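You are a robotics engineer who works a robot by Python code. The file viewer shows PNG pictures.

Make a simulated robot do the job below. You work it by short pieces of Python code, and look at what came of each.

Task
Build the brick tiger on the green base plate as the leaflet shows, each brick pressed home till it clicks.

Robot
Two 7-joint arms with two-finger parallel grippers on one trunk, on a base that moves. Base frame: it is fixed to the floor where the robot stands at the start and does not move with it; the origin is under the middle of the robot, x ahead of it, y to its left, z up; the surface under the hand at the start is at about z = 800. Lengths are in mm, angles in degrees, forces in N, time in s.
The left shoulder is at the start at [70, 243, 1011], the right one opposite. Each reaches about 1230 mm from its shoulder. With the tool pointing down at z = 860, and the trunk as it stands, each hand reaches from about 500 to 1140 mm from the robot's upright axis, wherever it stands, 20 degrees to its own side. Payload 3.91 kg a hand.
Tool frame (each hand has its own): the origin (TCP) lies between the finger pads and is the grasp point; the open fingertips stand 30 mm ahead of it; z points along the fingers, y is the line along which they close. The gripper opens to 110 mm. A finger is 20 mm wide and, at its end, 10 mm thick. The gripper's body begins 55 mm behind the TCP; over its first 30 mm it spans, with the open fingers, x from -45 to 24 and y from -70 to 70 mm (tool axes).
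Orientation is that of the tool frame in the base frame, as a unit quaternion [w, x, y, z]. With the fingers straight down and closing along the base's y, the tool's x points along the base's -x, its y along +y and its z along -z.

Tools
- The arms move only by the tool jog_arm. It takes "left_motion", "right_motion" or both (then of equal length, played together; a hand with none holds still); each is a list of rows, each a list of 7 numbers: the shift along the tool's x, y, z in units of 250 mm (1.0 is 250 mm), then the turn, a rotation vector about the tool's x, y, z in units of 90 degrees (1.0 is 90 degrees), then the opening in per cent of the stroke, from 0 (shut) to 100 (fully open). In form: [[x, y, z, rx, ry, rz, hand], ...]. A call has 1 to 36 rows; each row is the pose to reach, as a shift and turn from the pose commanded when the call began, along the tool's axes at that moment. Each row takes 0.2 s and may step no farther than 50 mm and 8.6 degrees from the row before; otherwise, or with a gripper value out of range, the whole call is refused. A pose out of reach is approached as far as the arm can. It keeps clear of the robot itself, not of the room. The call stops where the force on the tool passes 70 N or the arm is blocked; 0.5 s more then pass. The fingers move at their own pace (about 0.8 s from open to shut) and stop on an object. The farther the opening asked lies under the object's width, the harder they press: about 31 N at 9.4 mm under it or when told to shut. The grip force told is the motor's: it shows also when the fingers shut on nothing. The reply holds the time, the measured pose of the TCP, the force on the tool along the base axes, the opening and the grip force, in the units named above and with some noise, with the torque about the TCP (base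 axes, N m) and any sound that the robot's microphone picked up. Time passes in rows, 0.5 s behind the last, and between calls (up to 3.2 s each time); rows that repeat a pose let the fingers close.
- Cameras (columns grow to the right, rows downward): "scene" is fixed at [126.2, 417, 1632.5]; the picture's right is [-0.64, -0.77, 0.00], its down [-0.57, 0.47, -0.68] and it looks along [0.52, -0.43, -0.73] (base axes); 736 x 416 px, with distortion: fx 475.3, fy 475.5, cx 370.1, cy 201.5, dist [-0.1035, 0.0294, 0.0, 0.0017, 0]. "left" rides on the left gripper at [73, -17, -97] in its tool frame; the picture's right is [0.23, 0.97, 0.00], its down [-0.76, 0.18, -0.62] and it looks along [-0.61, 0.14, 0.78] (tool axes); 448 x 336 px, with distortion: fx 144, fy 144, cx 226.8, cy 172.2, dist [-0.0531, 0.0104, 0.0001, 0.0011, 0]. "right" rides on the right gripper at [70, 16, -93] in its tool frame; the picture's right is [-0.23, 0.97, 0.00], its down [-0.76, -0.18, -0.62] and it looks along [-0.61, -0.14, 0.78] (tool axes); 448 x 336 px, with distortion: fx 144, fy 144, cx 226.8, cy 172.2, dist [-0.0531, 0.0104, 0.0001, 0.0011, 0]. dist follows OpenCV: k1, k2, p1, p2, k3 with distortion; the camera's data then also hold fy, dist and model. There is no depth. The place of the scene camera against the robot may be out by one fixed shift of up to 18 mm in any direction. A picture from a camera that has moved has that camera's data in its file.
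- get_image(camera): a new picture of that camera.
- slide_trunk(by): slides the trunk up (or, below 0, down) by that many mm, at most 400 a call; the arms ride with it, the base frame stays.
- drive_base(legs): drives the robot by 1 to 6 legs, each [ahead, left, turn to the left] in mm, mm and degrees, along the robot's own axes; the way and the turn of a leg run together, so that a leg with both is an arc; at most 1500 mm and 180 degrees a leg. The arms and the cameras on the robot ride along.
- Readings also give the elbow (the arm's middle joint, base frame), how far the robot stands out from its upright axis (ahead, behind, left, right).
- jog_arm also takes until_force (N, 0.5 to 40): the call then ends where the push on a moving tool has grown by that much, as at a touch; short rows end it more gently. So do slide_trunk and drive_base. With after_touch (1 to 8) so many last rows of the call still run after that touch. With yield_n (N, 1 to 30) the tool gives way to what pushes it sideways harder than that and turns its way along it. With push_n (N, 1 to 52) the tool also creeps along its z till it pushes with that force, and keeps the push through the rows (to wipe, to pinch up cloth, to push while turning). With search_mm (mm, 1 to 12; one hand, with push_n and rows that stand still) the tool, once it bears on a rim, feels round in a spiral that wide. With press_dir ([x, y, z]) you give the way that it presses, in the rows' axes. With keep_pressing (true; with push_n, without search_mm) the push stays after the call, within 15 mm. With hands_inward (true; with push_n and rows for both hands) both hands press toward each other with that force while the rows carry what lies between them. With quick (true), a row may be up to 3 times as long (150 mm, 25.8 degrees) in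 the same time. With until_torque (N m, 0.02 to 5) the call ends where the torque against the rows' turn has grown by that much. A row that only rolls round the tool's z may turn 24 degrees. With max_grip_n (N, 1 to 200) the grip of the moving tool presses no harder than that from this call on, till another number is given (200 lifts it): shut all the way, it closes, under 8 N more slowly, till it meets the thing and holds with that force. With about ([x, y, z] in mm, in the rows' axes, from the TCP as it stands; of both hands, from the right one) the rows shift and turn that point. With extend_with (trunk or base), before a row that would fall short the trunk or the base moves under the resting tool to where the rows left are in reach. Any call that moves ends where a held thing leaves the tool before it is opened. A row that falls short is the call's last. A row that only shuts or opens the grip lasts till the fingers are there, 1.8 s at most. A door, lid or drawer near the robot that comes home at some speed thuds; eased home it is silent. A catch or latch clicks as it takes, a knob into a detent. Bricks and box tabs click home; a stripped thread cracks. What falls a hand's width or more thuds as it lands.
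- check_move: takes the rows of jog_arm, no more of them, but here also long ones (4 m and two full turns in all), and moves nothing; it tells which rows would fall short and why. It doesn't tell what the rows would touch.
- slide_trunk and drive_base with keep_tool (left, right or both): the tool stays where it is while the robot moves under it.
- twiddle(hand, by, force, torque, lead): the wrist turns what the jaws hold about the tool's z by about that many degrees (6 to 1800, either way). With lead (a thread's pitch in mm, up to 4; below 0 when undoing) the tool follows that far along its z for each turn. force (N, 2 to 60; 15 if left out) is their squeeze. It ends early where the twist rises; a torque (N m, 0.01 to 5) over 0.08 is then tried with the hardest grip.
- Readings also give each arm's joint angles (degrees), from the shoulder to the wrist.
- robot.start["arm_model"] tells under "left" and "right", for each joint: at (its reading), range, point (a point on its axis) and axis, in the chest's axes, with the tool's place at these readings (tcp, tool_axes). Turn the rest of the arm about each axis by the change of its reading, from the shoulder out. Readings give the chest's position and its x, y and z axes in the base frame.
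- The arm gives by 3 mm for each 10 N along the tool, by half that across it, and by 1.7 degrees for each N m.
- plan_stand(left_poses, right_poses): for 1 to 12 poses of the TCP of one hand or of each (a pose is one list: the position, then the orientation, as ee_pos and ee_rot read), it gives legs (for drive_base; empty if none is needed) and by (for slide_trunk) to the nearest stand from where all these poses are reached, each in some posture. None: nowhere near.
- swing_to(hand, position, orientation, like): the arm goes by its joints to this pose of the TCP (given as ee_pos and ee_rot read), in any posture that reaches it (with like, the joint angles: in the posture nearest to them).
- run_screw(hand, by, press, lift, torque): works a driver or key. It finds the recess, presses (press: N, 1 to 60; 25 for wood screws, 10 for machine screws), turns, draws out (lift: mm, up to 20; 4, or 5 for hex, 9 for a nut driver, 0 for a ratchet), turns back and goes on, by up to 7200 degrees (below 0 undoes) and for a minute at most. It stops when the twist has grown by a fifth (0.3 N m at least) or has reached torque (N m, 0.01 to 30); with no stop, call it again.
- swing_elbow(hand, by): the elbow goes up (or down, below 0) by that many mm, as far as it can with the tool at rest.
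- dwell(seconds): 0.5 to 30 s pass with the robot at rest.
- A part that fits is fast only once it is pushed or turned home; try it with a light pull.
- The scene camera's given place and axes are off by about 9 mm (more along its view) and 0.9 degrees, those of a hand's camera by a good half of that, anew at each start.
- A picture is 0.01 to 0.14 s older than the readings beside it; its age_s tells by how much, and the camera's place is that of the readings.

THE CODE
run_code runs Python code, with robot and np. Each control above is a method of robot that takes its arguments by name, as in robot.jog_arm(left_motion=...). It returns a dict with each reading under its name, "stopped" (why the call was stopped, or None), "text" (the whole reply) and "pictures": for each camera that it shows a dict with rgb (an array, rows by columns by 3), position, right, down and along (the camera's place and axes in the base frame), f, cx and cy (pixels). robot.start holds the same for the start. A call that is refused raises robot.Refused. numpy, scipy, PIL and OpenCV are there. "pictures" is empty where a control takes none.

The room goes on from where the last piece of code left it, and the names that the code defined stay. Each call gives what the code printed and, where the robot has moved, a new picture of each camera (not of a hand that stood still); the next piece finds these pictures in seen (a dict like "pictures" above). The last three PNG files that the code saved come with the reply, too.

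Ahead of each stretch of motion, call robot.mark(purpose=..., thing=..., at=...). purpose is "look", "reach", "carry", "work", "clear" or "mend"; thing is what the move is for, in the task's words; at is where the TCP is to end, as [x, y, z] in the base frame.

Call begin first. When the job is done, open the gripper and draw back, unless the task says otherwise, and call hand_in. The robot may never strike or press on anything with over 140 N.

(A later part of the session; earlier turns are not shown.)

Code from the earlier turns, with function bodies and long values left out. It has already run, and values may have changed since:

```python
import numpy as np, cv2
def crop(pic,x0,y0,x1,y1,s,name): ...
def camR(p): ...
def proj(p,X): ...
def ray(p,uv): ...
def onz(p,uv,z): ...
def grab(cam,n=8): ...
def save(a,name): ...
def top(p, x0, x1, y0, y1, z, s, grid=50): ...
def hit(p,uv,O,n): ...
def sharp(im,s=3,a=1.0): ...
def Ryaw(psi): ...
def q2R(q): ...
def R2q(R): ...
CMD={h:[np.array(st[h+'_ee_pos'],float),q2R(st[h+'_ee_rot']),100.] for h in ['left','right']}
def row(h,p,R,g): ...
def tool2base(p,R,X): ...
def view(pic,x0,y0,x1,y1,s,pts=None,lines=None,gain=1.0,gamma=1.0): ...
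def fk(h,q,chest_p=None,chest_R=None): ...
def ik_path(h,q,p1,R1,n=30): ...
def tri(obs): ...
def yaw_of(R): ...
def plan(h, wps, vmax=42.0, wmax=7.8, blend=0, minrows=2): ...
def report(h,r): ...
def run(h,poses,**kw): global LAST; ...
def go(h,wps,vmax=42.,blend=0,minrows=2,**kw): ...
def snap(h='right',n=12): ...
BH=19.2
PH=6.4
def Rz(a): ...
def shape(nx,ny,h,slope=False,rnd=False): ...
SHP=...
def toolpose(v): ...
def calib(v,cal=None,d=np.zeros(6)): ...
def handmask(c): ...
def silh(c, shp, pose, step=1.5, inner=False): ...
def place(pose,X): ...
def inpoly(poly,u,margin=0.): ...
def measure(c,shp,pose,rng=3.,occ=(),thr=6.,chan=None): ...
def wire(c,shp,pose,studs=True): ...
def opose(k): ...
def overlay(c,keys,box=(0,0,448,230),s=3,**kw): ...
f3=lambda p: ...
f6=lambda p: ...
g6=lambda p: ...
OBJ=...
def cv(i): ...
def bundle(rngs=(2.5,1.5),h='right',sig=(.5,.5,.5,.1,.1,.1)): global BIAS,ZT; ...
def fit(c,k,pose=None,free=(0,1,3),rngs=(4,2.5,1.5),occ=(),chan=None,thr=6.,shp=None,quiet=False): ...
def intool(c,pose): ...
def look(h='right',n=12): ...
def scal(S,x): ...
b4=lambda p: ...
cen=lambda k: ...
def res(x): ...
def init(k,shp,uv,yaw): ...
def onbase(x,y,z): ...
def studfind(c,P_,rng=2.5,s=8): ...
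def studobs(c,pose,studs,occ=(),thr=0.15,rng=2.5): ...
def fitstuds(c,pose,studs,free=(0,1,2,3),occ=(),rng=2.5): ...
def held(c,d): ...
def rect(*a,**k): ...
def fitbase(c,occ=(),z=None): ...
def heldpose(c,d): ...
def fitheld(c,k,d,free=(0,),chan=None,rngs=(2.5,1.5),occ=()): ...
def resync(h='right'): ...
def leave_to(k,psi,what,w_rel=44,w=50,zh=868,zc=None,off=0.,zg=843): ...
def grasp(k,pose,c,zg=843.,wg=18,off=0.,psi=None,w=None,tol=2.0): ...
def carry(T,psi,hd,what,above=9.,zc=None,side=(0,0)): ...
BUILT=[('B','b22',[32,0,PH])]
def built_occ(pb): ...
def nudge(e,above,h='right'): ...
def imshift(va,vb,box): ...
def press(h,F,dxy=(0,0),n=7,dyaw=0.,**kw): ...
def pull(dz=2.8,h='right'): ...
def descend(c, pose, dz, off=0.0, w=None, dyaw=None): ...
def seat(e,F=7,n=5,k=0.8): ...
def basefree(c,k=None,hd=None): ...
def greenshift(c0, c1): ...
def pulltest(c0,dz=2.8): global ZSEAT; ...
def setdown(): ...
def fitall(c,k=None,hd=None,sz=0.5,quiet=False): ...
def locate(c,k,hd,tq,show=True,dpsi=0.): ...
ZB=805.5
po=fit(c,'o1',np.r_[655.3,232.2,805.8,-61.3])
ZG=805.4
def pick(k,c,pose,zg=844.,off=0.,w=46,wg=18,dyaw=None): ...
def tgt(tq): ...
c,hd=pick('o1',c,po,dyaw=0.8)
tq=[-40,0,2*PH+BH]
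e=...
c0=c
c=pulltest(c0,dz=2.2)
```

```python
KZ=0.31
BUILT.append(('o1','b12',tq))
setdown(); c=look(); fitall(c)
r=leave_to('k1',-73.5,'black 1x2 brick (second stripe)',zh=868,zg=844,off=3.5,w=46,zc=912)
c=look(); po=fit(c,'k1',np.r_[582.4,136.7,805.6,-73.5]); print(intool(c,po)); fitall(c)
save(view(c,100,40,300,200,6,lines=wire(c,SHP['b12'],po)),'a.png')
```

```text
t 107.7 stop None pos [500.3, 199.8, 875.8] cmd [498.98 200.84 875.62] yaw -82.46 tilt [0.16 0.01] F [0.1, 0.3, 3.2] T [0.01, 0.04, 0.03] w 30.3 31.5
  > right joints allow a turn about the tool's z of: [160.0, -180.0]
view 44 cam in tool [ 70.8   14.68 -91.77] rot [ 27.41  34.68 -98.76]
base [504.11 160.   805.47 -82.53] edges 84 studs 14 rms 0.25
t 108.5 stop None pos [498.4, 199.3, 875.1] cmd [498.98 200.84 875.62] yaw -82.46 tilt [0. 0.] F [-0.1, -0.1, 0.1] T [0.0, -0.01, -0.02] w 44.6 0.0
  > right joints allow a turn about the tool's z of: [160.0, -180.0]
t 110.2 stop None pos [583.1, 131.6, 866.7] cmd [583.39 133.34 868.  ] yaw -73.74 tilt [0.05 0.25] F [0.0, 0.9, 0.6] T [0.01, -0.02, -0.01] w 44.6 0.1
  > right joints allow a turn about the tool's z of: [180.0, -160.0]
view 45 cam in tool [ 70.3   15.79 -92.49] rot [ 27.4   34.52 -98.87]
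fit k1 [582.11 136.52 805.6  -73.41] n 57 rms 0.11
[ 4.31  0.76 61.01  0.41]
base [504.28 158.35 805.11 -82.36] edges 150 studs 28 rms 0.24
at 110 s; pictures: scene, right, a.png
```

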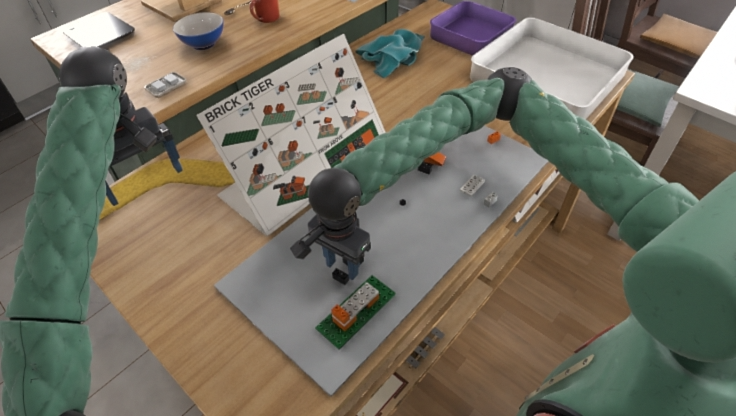

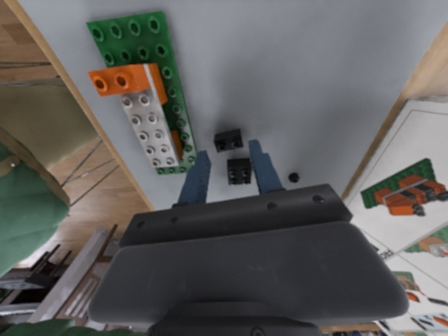

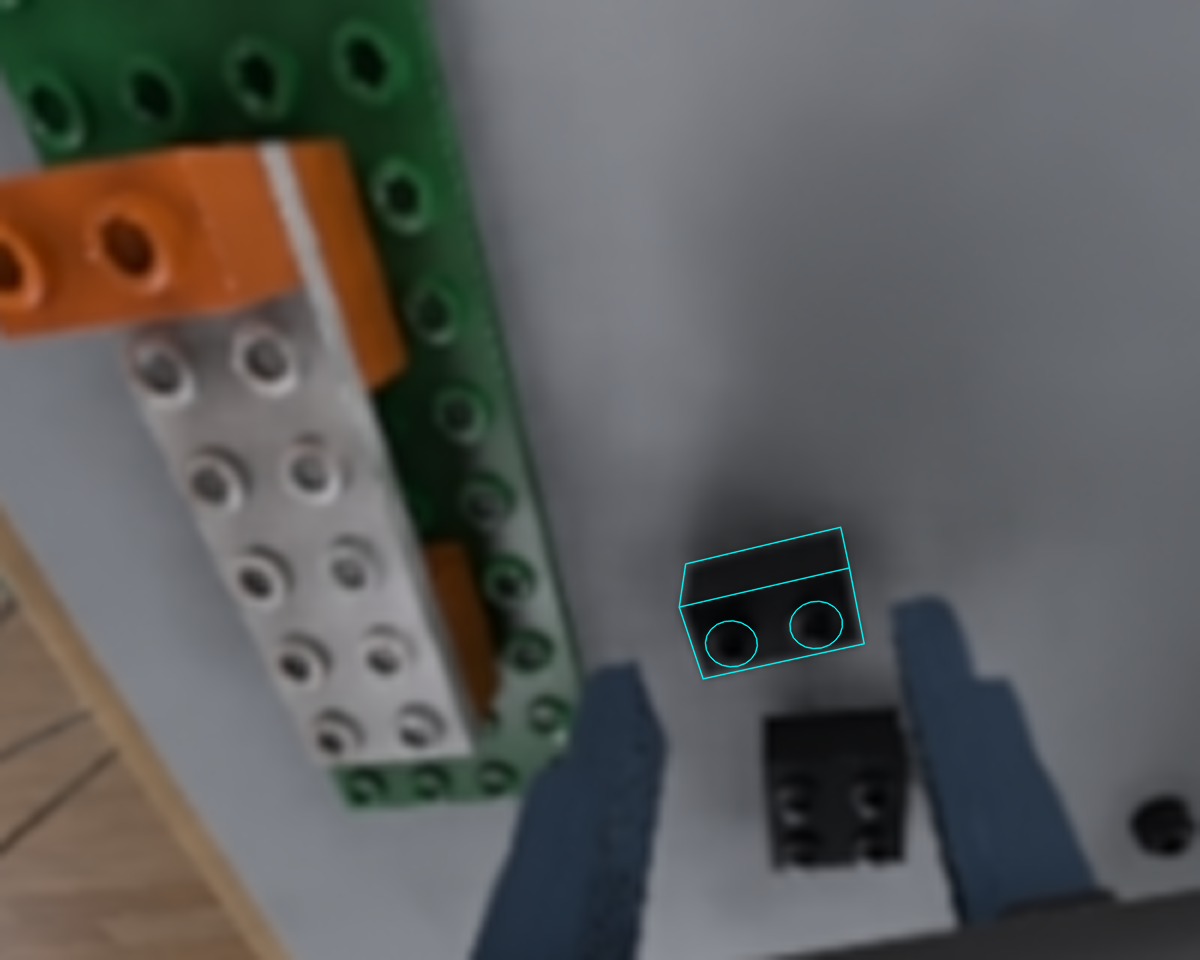

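```python
ZG=805.6
c,hd=pick('k1',c,po,off=2.2,w=44.6)
pb=fitall(c); print('depth by plate',c['tool'][0][2]-pb[2])
tq=[-24,0,2*PH+BH]
def along(d): return (Rz(OBJ['base'][1][3])@[d,0,0])[:2]
r=carry(tgt(tq),OBJ['base'][1][3],hd,'black 1x2 brick (second stripe)',above=9,side=along(3.5))
c=look(); hd2=fitheld(c,'k1',hd); e=locate(c,'k1',hd,tq)
```

```text
t 111.5 stop None pos [583.7, 135.4, 842.2] cmd [584.2  136.08 845.42] yaw -73.33 tilt [-0.02  0.16] F [-0.6, -0.1, 0.1] T [-0.01, -0.01, 0.02] w 44.6 0.1
  > right joints allow a turn about the tool's z of: [180.0, -160.0]
view 46 cam in tool [ 69.73  16.98 -95.1 ] rot [ 27.43  34.53 -98.73]
fit k1 [581.61 136.71 805.6  -73.41] n 51 rms 0.23
in tool [ 1.65 -1.79 37.81 -0.09]
t 112.0 stop None pos [583.5, 135.7, 844.8] cmd [584.2  136.08 845.42] yaw -73.33 tilt [-0.09  0.07] F [-0.7, -1.0, -0.2] T [-0.02, 0.0, 0.04] w 30.6 30.6
  > right joints allow a turn about the tool's z of: [180.0, -160.0]
view 47 cam in tool [ 68.95  16.22 -91.01] rot [ 27.36  34.58 -98.82]
held k1 [ 2.27 -0.6  38.23] 27 rms 0.09 front/back 0.02 0.05
base [503.41 158.94 804.44 -82.47] edges 181 studs 30 rms 0.22
depth by plate 39.51526536476308
t 113.7 stop None pos [501.5, 176.3, 883.6] cmd [501.62 177.09 884.73] yaw -82.71 tilt [-0.17  0.15] F [-0.1, -0.3, -0.3] T [-0.02, -0.03, -0.05] w 30.6 31.4
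  > right joints allow a turn about the tool's z of: [160.0, -180.0]
view 48 cam in tool [ 69.44  16.27 -91.84] rot [ 27.47  34.57 -98.65]
held k1 [ 2.31 -0.6  38.23] 28 rms 0.42 front/back 0.11 0.14
base [503.21 159.92 805.29 -82.6 ] edges 116 studs 16 rms 0.17
target in tool [ 7.49 -0.09 45.93  0.05] error [5.23 0.51 7.7  0.05]
at 114 s; pictures: scene, right, b.png, a.png
```

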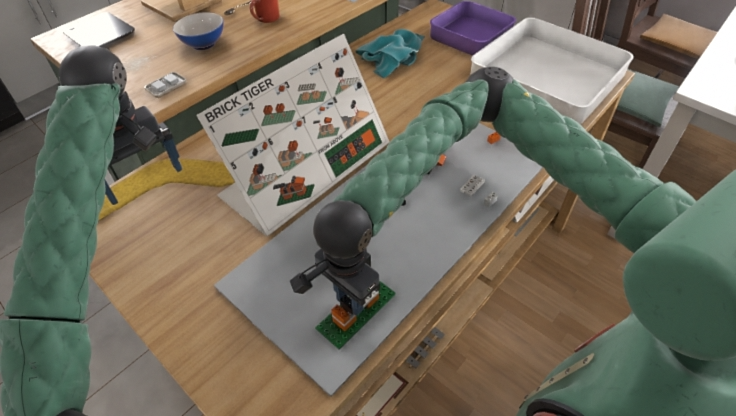

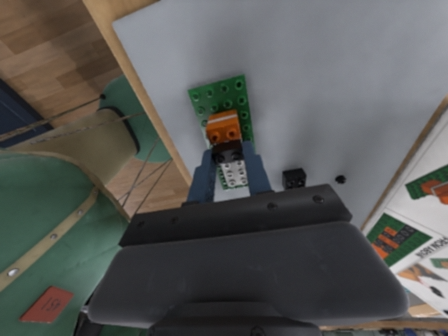

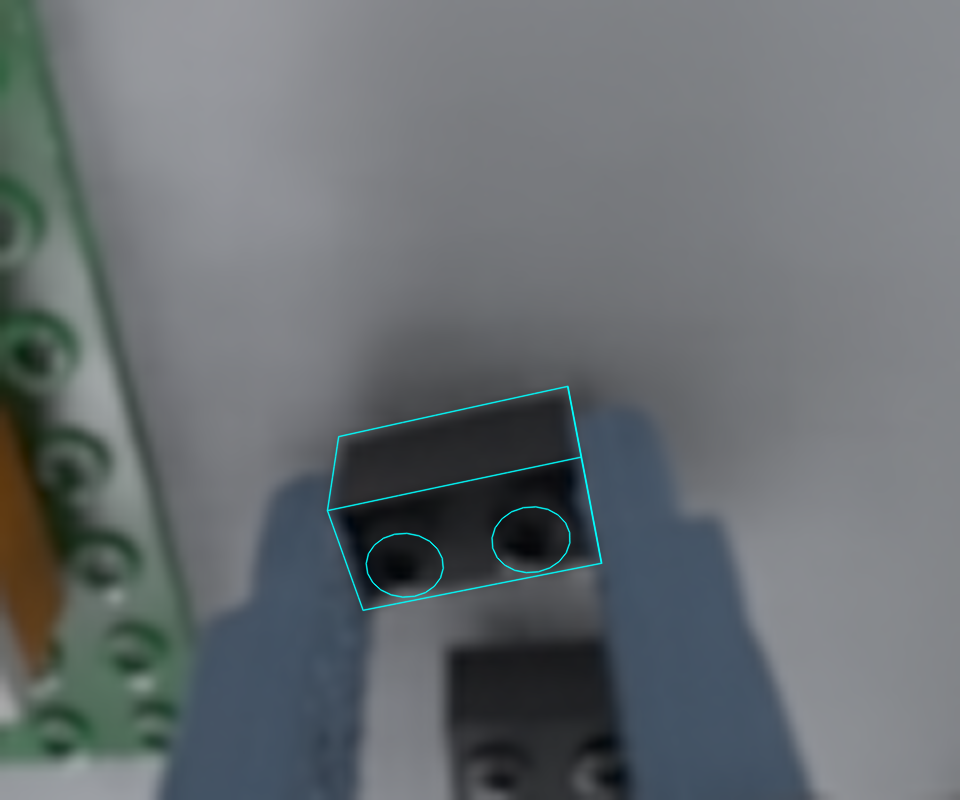

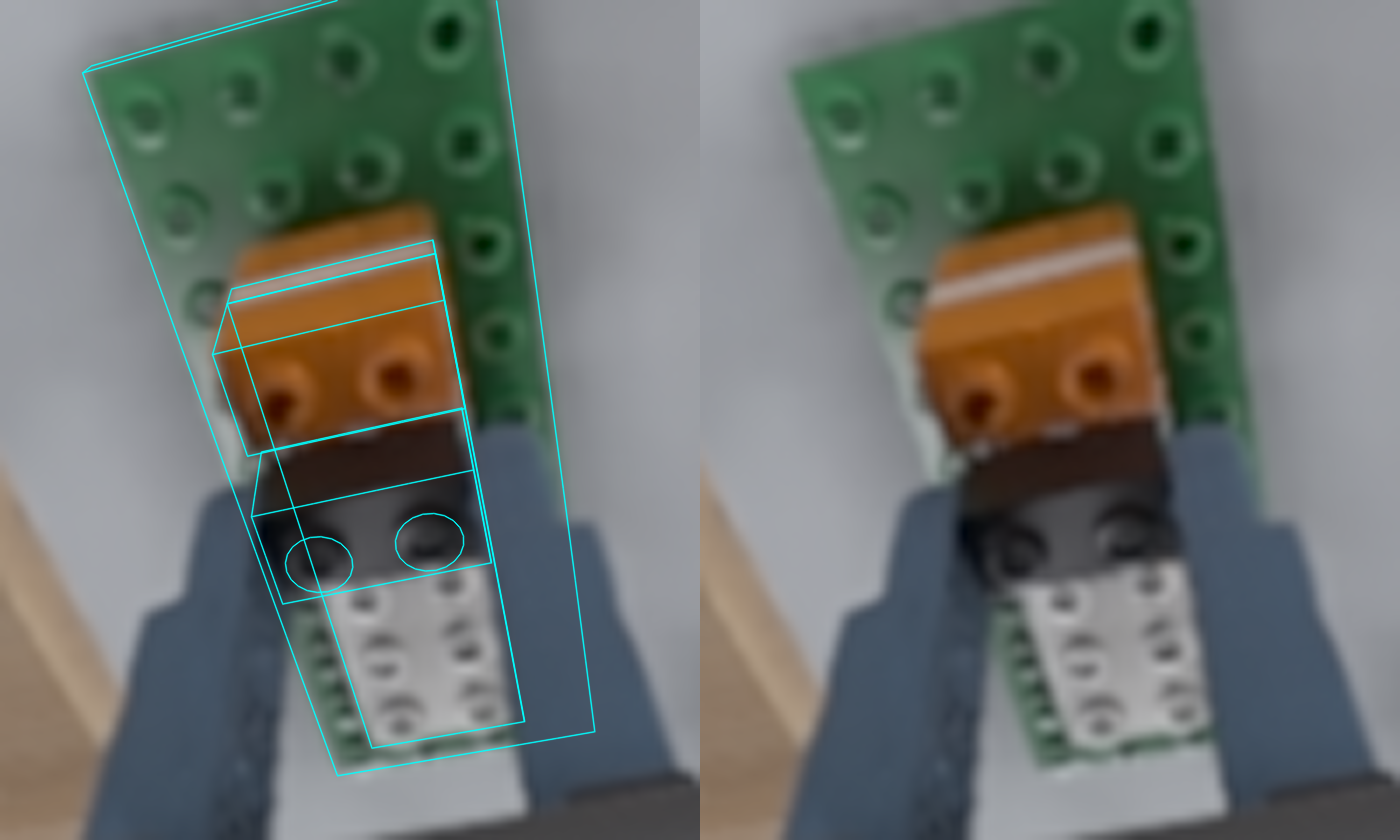

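```python
def finish(k,hd,tq,e,what,F=22,above=6.0,lim=1.2,dpsi=0.):
    nudge(e,above)
    c=look(); e=locate(c,k,hd,tq,dpsi=dpsi)
    if np.hypot(e[0],e[1])>lim:
        nudge(e*[0.8,0.8,1,1],5.3); c=look(); e=locate(c,k,hd,tq,dpsi=dpsi)
        if np.hypot(e[0],e[1])>lim: print('NOT ALIGNED'); return c,e
    robot.mark(purpose='work',thing=what,at=[float(x) for x in tgt(tq)-CMD['right'][1]@hd])
    r=seat(e,F=F,n=6,k=0.7)
    c=look(); fitheld(c,k,hd); e=locate(c,k,hd,tq,dpsi=dpsi); return c,e
hd=np.array([2.1,-0.55,38.5]); e=locate(c,'k1',hd,tq)
c,e=finish('k1',hd,tq,e-[0.3,0,0,0],'black 1x2 brick (second stripe)')
```

```text
base [503.21 159.92 805.28 -82.59] edges 116 studs 16 rms 0.17
target in tool [ 7.49 -0.09 45.93  0.06] error [5.39 0.46 7.43 0.06]
t 114.2 stop None pos [502.4, 180.5, 879.6] cmd [501.4  182.2  883.29] yaw -82.62 tilt [-0.01  0.16] F [0.9, 0.2, 0.7] T [-0.01, 0.02, -0.03] w 30.6 31.0
  > right joints allow a turn about the tool's z of: [160.0, -180.0]
view 49 cam in tool [ 68.85  16.26 -93.4 ] rot [ 27.33  34.66 -98.79]
base [504.41 158.9  804.94 -82.59] edges 107 studs 16 rms 0.18
target in tool [ 2.52 -0.43 43.04  0.1 ] error [0.42 0.12 4.54 0.1 ]
t 115.5 stop None pos [502.1, 180.5, 879.2] cmd [501.45 182.5  883.29] yaw -82.78 tilt [-0.11  0.4 ] F [0.8, -5.1, 22.7] T [0.04, 0.04, 0.02] w 30.6 30.9
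  > right joints allow a turn about the tool's z of: [160.0, -180.0]
view 50 cam in tool [ 69.53  14.98 -94.72] rot [ 27.35  34.51 -98.64]
held k1 [ 3.85 -0.55 38.5 ] 27 rms 1.08 front/back -0.62 -1.23
base [503.59 159.46 805.46 -82.56] edges 108 studs 15 rms 0.17
target in tool [ 2.57 -0.33 42.75  0.16] error [0.47 0.22 4.25 0.16]
at 116 s; pictures: scene, right, a.png
```

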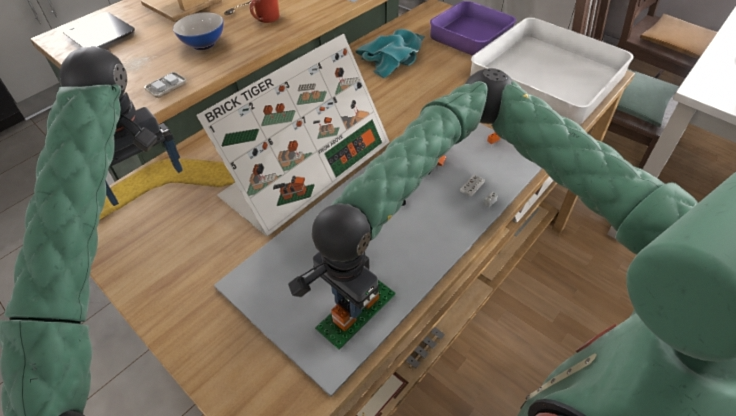

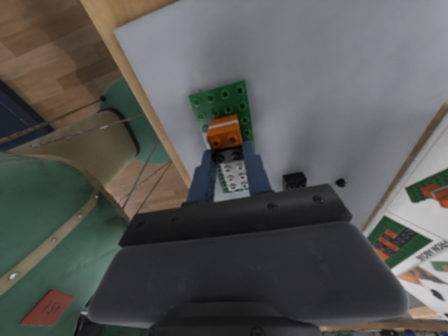

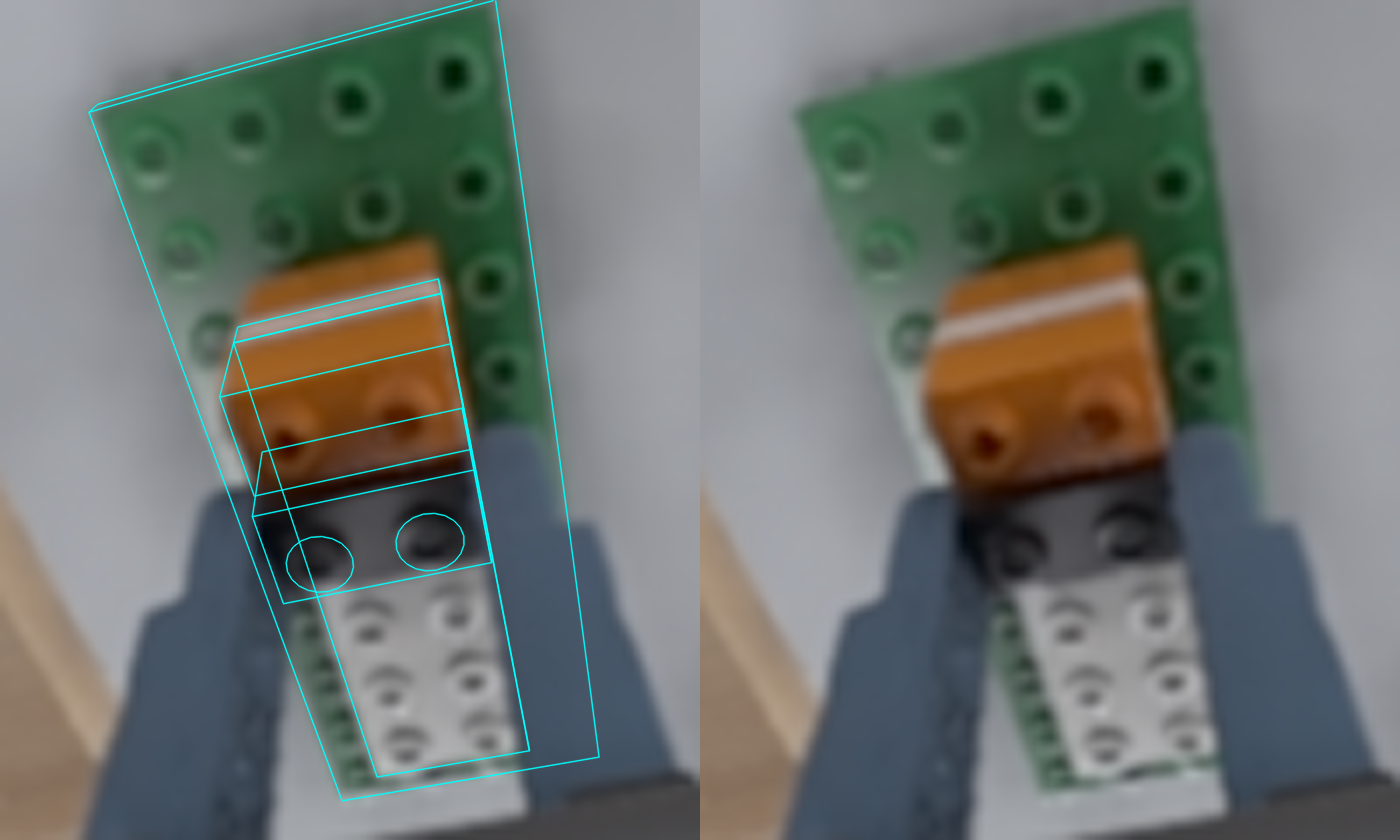

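```python
r=seat([0.5,0.25,0,0],F=4,n=5,k=1.0)
c=look(); e=locate(c,'k1',hd,tq)
```

```text
t 116.7 stop None pos [503.0, 181.5, 880.6] cmd [501.63 183.03 872.16] yaw -82.71 tilt [-0.01  0.16] F [0.8, -0.1, 3.5] T [-0.02, -0.03, -0.02] w 30.6 31.3
  > right joints allow a turn about the tool's z of: [160.0, -180.0]
view 51 cam in tool [ 69.    14.36 -92.9 ] rot [ 27.27  34.48 -98.67]
base [504.32 159.87 805.81 -82.49] edges 108 studs 15 rms 0.16
target in tool [ 2.38 -0.31 42.87  0.17] error [0.28 0.24 4.37 0.17]
at 117 s; pictures: scene, a.png
```

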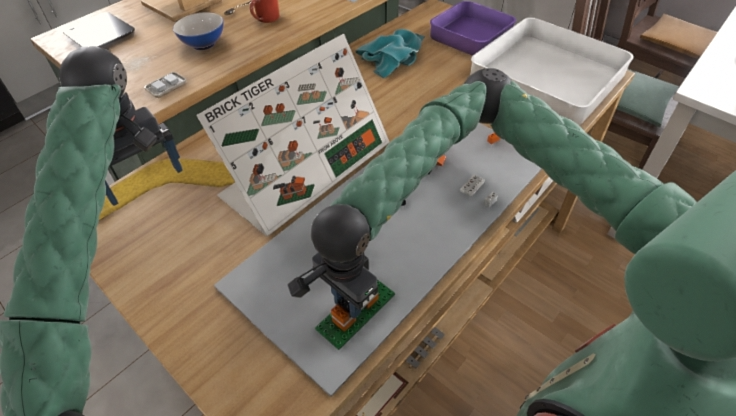

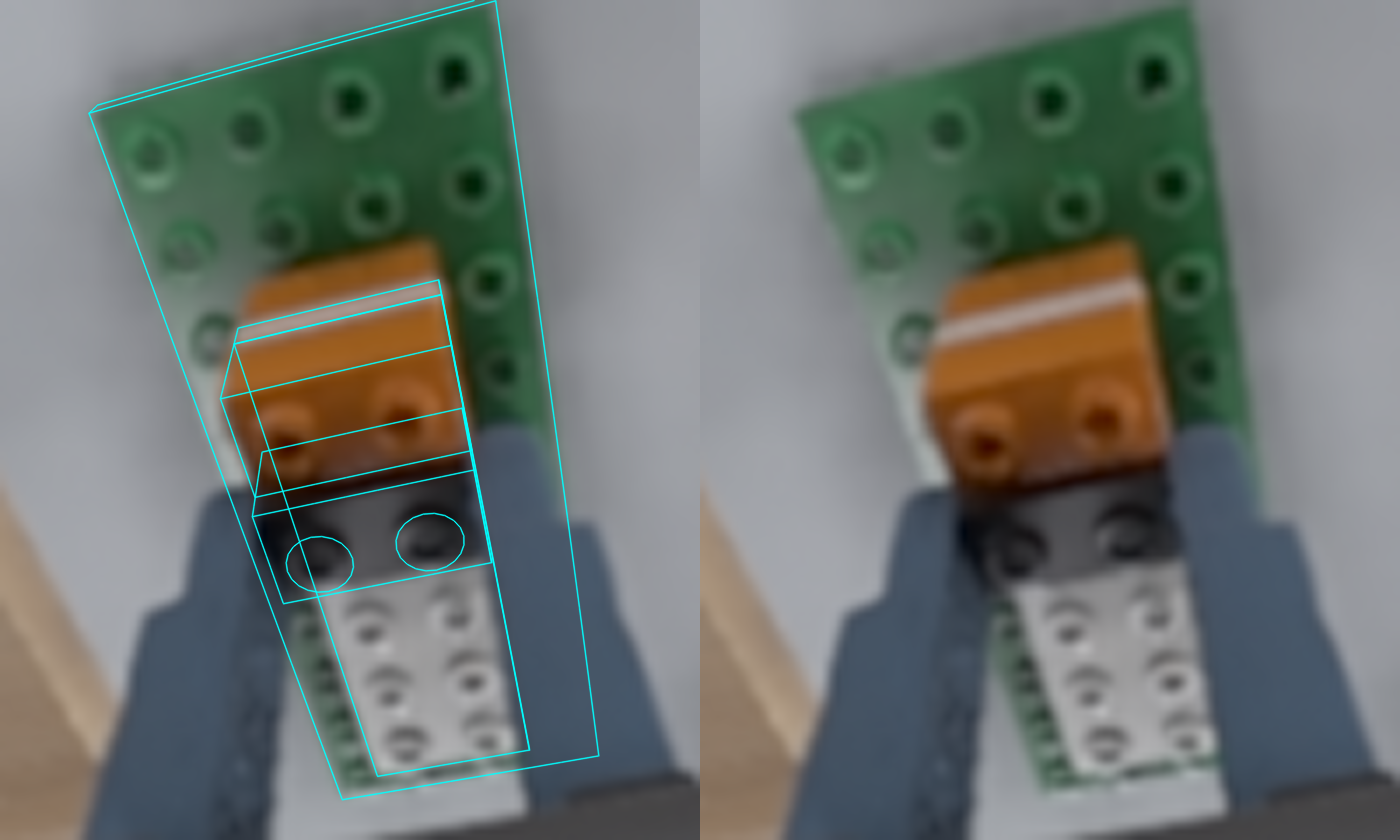

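```python
r=press('right',22,n=2,search_mm=1.5)
c=look(); e=locate(c,'k1',hd,tq)
```

```text
t 119.6 stop stopped in row 2 (right hand): it sank and bears again, or is held from two sides; the commanded pose is now the measured one pos [502.6, 182.0, 875.6] cmd [501.63 183.03 879.51] yaw -82.46 tilt [-0.11  0.4 ] F [1.2, -0.6, 1.8] T [0.0, -0.03, -0.02] w 30.6 31.0
  > right joints allow a turn about the tool's z of: [160.0, -180.0]
  > the right tool went since the first touch: [1.1, -0.4, -2.7]
  > heard: click
  > stopped in row 2 (right hand): it sank and bears again, or is held from two sides; the commanded pose is now the measured one
view 52 cam in tool [ 69.31  16.26 -92.82] rot [ 27.6   34.75 -98.62]
base [504.83 159.76 805.16 -82.57] edges 106 studs 16 rms 0.17
target in tool [ 1.72 -0.36 38.62 -0.15] error [-0.38  0.19  0.12 -0.15]
at 120 s; pictures: scene, right, a.png
```

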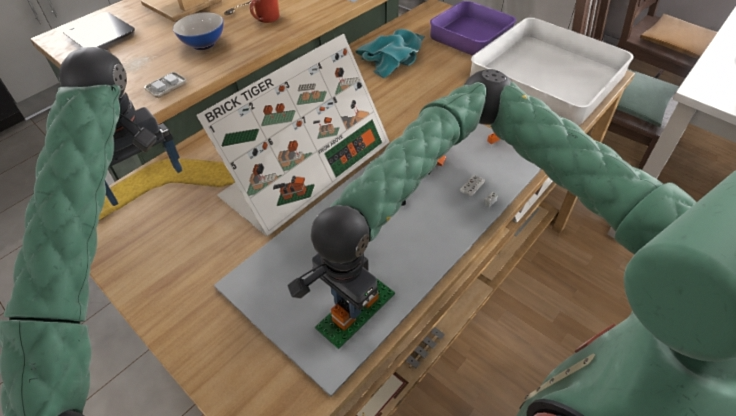

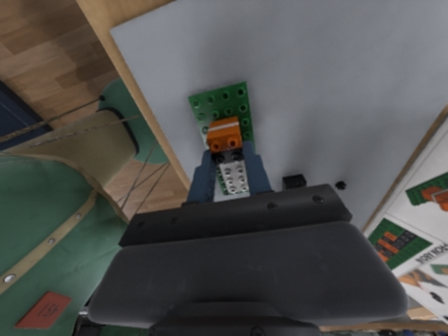

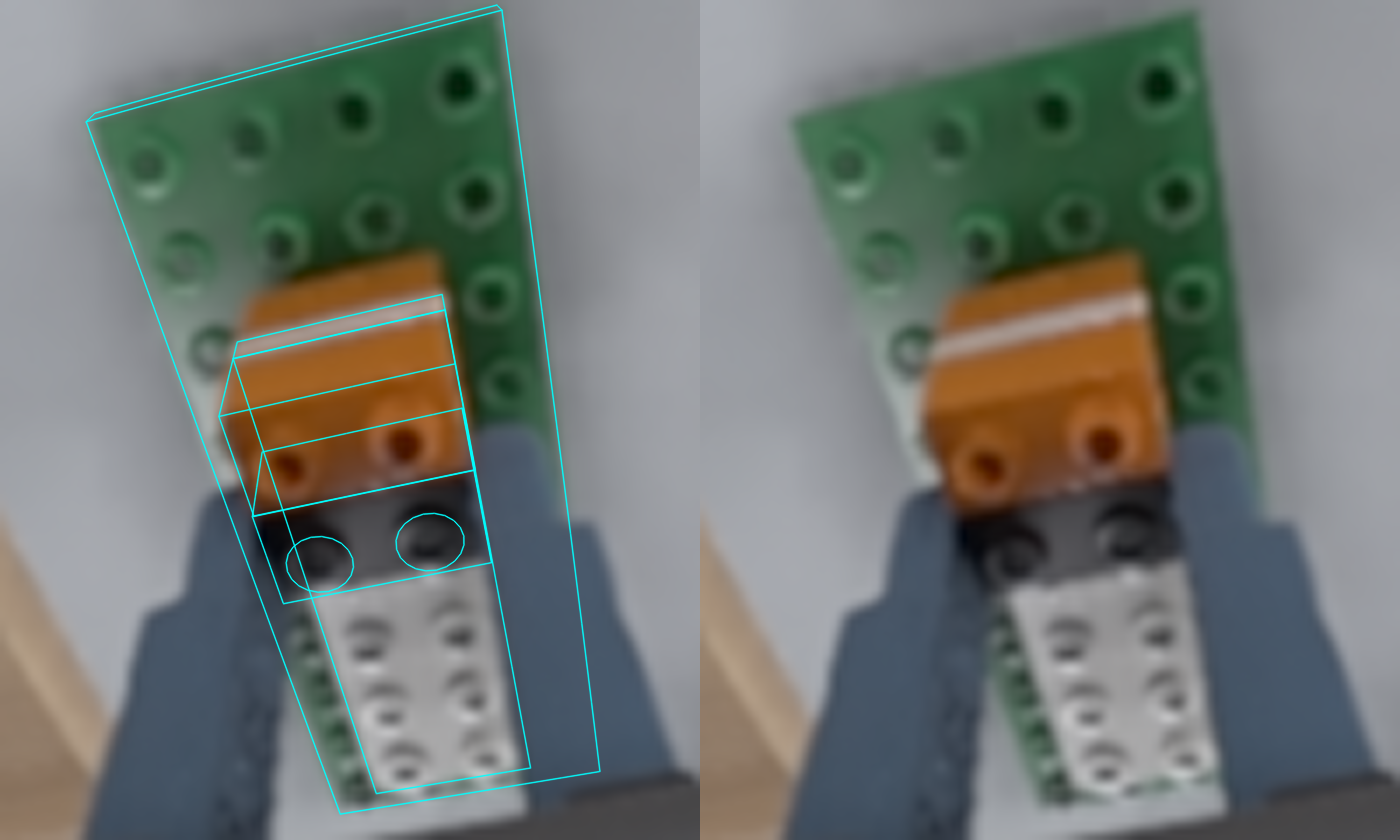

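```python
def check_and_set(c0,k,shp,tq,dz=2.5):
    c=pulltest(c0,dz=dz); s=greenshift(c0,c)
    if not np.linalg.norm(s[0])<0.3: raise Exception('did not hold')
    BUILT.append((k,shp,list(tq))); setdown(); c=look(); fitall(c); return c
c=check_and_set(c,'k1','b12',tq)
r=leave_to('o2',-6.6,'orange 1x2 brick (third stripe)',zh=868,zg=844,off=2.2,w=48,zc=912)
c=look(); po=fit(c,'o2',np.r_[opose('o2')[:2],805.6,-6.6]); print(intool(c,po),r['right_elbow'])
save(view(c,170,90,290,190,8,lines=wire(c,SHP['b12'],po)),'a.png')
```

```text
t 120.4 stop None pos [502.9, 180.6, 877.7] cmd [502.6 182.  878.1] yaw -82.30 tilt [-0.11  0.4 ] F [-0.5, -0.4, -0.9] T [-0.01, 0.01, 0.0] w 30.6 31.3
  > right joints allow a turn about the tool's z of: [160.0, -180.0]
view 53 cam in tool [ 69.05  15.02 -91.72] rot [ 27.44  34.76 -98.74]
t 121.0 stop None pos [502.9, 181.1, 880.1] cmd [502.6  182.   879.09] yaw -82.30 tilt [-0.1   0.24] F [0.2, -0.3, -0.3] T [0.03, 0.01, -0.02] w 30.6 31.3
  > right joints allow a turn about the tool's z of: [160.0, -180.0]
view 54 cam in tool [ 70.19  15.89 -92.32] rot [ 27.33  34.63 -98.78]
lifted 4.148749378505045
shift of base plate [ 0.02 -0.  ] of table [-0.66 -1.45]
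shift of base plate [ 0.02 -0.  ] of table [-0.66 -1.45]
t 121.5 stop None pos [501.8, 180.6, 877.8] cmd [502.6  182.   875.57] yaw -82.30 tilt [-0.1   0.24] F [-0.6, 1.1, 4.4] T [-0.01, -0.02, -0.03] w 30.6 31.2
  > right joints allow a turn about the tool's z of: [160.0, -180.0]
view 55 cam in tool [ 68.88  15.82 -90.32] rot [ 27.3   34.48 -98.8 ]
base [503.79 158.35 805.83 -82.53] edges 108 studs 17 rms 0.19
t 122.5 stop None pos [501.9, 180.9, 875.4] cmd [502.6  182.   875.57] yaw -82.30 tilt [-0.26  0.23] F [-0.4, 0.9, 0.4] T [0.01, 0.0, -0.01] w 44.4 0.0
  > right joints allow a turn about the tool's z of: [160.0, -180.0]
t 127.1 stop None pos [664.5, -434.4, 866.1] cmd [ 664.26 -432.04  868.  ] yaw -6.77 tilt [-0.11  0.01] F [0.2, -0.1, 0.0] T [-0.02, 0.0, -0.01] w 47.4 0.1
  > right joints allow a turn about the tool's z of: [300.0, -40.0]
view 56 cam in tool [ 69.38  17.86 -94.36] rot [ 27.45  34.59 -98.73]
fit o2 [ 661.36 -432.65  805.6    -5.93] n 57 rms 0.18
[ 3.32  0.82 61.36  0.84] [269.9, -748.7, 1001.3]
at 127 s; pictures: scene, right, a.png
```

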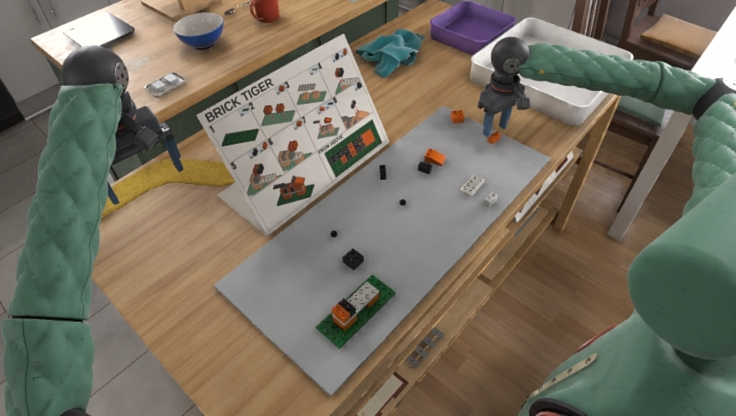

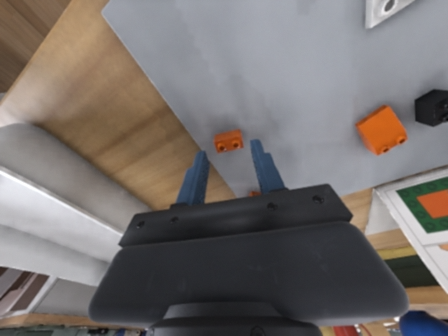

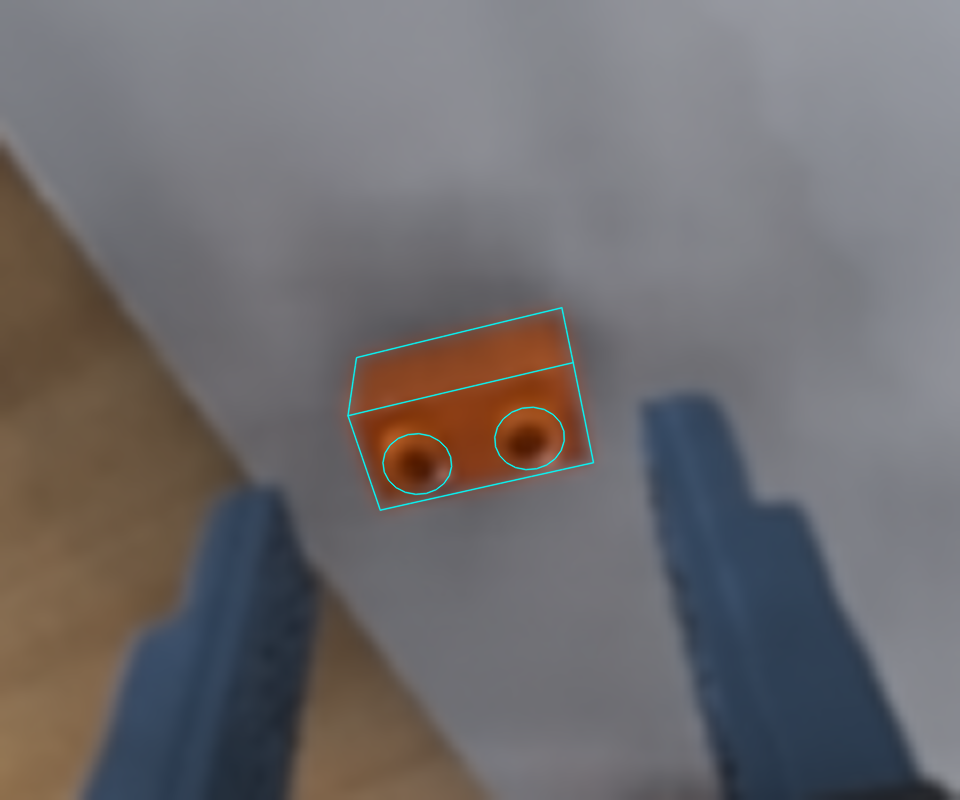

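```python
def pulltest(c0,dz=2.5):
    global ZSEAT
    ZSEAT=c0['tool'][0][2]
    r=pull(dz); c=look(); s=greenshift(c0,c); up=c['tool'][0][2]-ZSEAT
    if (up<1.0 and np.linalg.norm(s[1])<0.7) or r['right_force'][2]>1.8:
        p,R,g=CMD['right']; r=run('right',[(p+[0,0,1.8+KZ*max(0,r['right_force'][2])],R,g)]); c=look()
    CMD['right'][0][2]=(c['tool'][0][2]*2+CMD['right'][0][2])/3
    print('lifted',c['tool'][0][2]-ZSEAT); return c
c,hd=pick('o2',c,po,off=2.2,w=47.4,dyaw=0.4); hd[1]=-0.42
tq=[-8,0,2*PH+BH]; OBJ['base'][1]=[504.1,158.9,0,-82.53]
r=carry(tgt(tq),OBJ['base'][1][3],hd,'orange 1x2 brick (third stripe)',above=10,side=along(3.5))
c=look(); hd2=fitheld(c,'o2',hd); e=locate(c,'o2',hd,tq)
```

```text
t 128.3 stop None pos [665.2, -432.1, 844.8] cmd [ 663.2  -430.48  845.04] yaw -6.07 tilt [-0.12 -0.11] F [-0.2, -0.2, 0.0] T [0.02, 0.01, 0.01] w 47.4 0.1
  > right joints allow a turn about the tool's z of: [300.0, -40.0]
view 57 cam in tool [ 71.02  16.3  -91.9 ] rot [ 27.44  34.51 -98.84]
fit o2 [ 661.06 -433.12  805.6    -6.38] n 60 rms 0.18
in tool [ 3.17 -1.2  38.81 -0.25]
t 128.8 stop None pos [663.8, -431.2, 843.4] cmd [ 663.2  -430.48  845.04] yaw -6.07 tilt [-0.23  0.01] F [-0.8, 0.1, -0.4] T [0.0, 0.01, 0.01] w 30.4 31.0
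  > right joints allow a turn about the tool's z of: [300.0, -40.0]
view 58 cam in tool [ 69.36  16.98 -93.33] rot [ 27.4   34.63 -98.8 ]
held o2 [ 2.91 -0.6  38.37] 27 rms 0.15 front/back 0.04 0.11
t 133.5 stop None pos [505.4, 160.4, 884.3] cmd [504.31 160.53 885.87] yaw -82.30 tilt [ 0.02 -0.32] F [-0.7, -0.4, 0.6] T [-0.02, -0.01, 0.01] w 30.4 31.1
  > right joints allow a turn about the tool's z of: [160.0, -180.0]
view 59 cam in tool [ 68.62  16.18 -93.29] rot [ 27.39  34.64 -98.76]
held o2 [ 3.25 -0.42 38.37] 28 rms 0.65 front/back 0.22 0.40
base [504.68 158.6  805.55 -82.54] edges 129 studs 18 rms 0.14
target in tool [ 7.04 -0.54 47.04 -0.2 ] error [ 4.13 -0.12  8.67 -0.2 ]
at 134 s; pictures: scene, right, b.png, a.png
```

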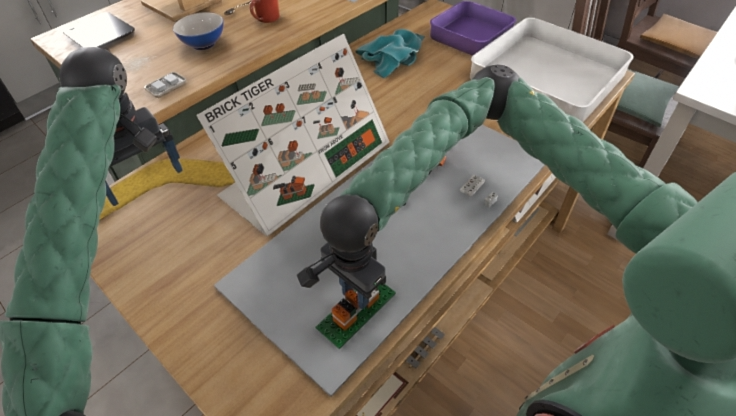

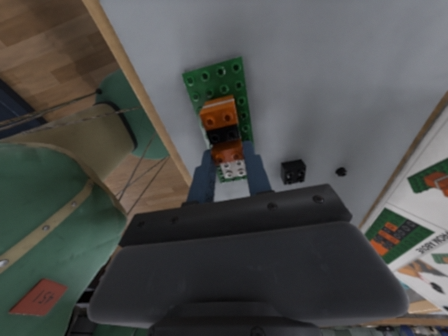

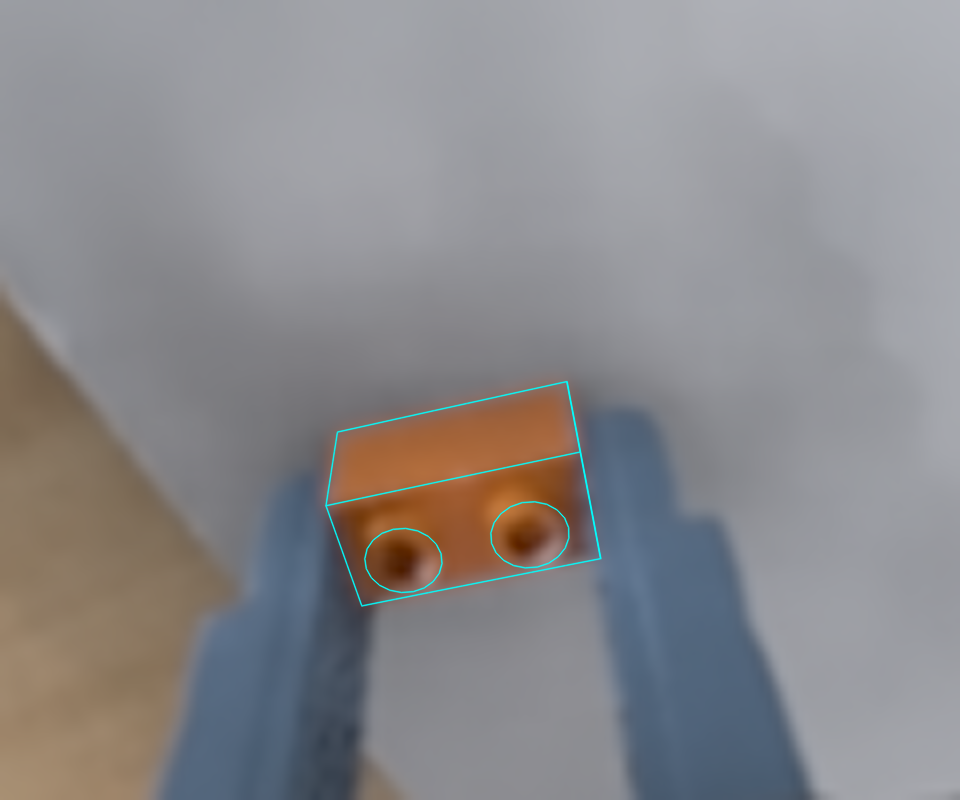

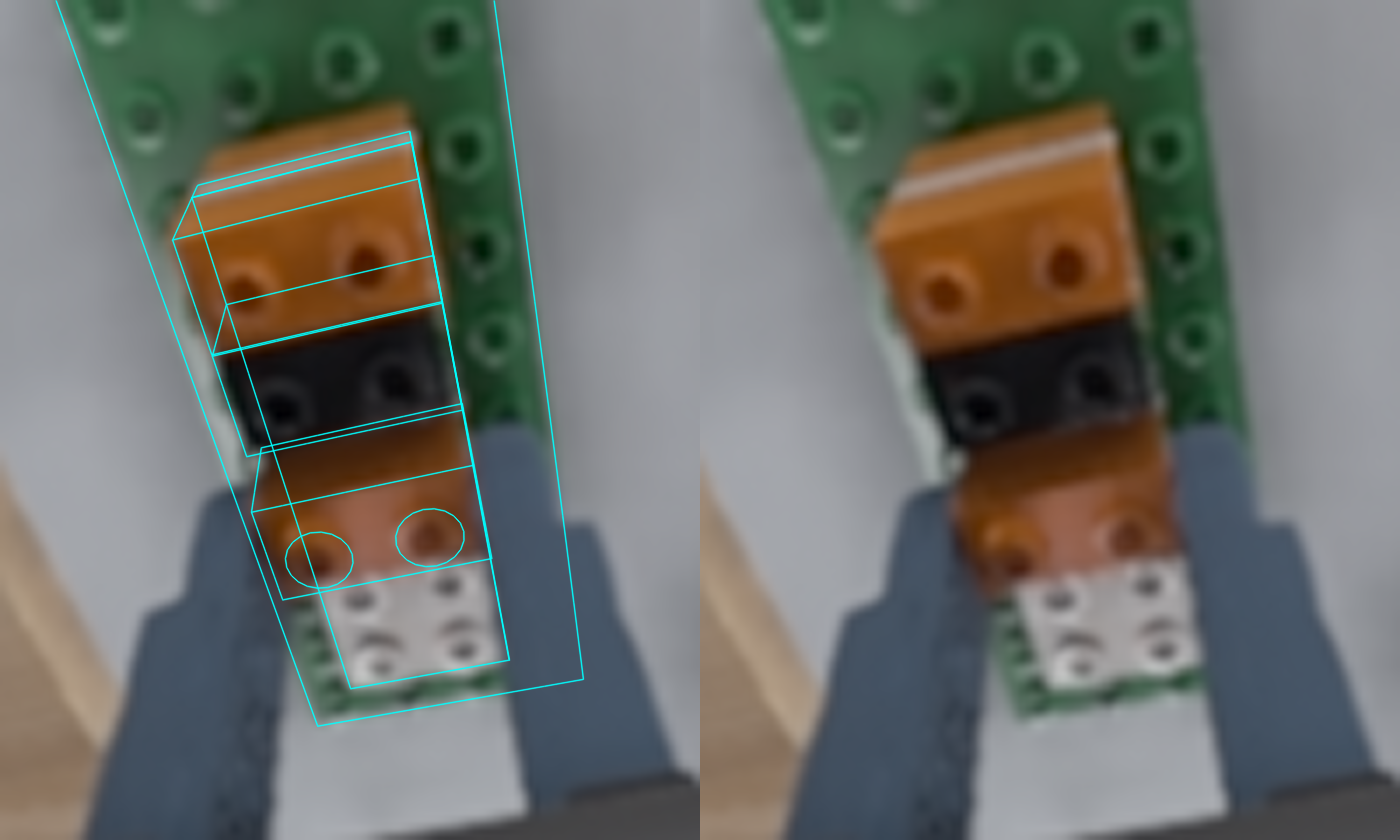

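```python
def finish2(k,hd,tq,e,what,F=22,above=6.5,dpsi=0.):
    c,e=finish(k,hd,tq,e,what,F=F,above=above,dpsi=dpsi)
    if e[2]>2.8 and np.hypot(e[0],e[1])<1.5:
        print('--- on the stud tops: search')
        r=press('right',F,n=2,search_mm=1.5); c=look(); e=locate(c,k,hd,tq,dpsi=dpsi)
    return c,e
hd[0]-=0.3
c,e=finish2('o2',hd,tq,e+[0.3,0,0,0],'orange 1x2 brick (third stripe)')
```

```text
t 134.2 stop None pos [505.8, 164.7, 882.1] cmd [503.61 164.91 883.69] yaw -82.30 tilt [-0.06 -0.25] F [0.0, 0.1, -0.1] T [0.01, -0.02, 0.02] w 30.4 30.9
  > right joints allow a turn about the tool's z of: [160.0, -180.0]
view 60 cam in tool [ 70.15  15.54 -93.72] rot [ 27.42  34.66 -98.75]
base [504.59 158.96 805.72 -82.5 ] edges 118 studs 18 rms 0.17
target in tool [ 2.4  -1.19 44.92 -0.17] error [-0.21 -0.77  6.55 -0.17]
t 135.5 stop None pos [504.1, 163.8, 876.8] cmd [503.09 164.7  883.69] yaw -82.30 tilt [0.08 0.09] F [-2.6, -1.9, 21.3] T [0.1, 0.07, 0.01] w 30.4 31.4
  > right joints allow a turn about the tool's z of: [160.0, -180.0]
  > heard: click
view 61 cam in tool [ 69.04  15.11 -92.19] rot [ 27.29  34.6  -98.74]
held o2 [ 3.23 -0.42 38.37] 21 rms 0.64 front/back 0.35 0.28
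base [503.58 158.09 805.6  -82.2 ] edges 126 studs 18 rms 0.16
target in tool [ 2.54 -0.44 38.94  0.12] error [-0.07 -0.02  0.58  0.12]
at 136 s; pictures: scene, right, a.png
```

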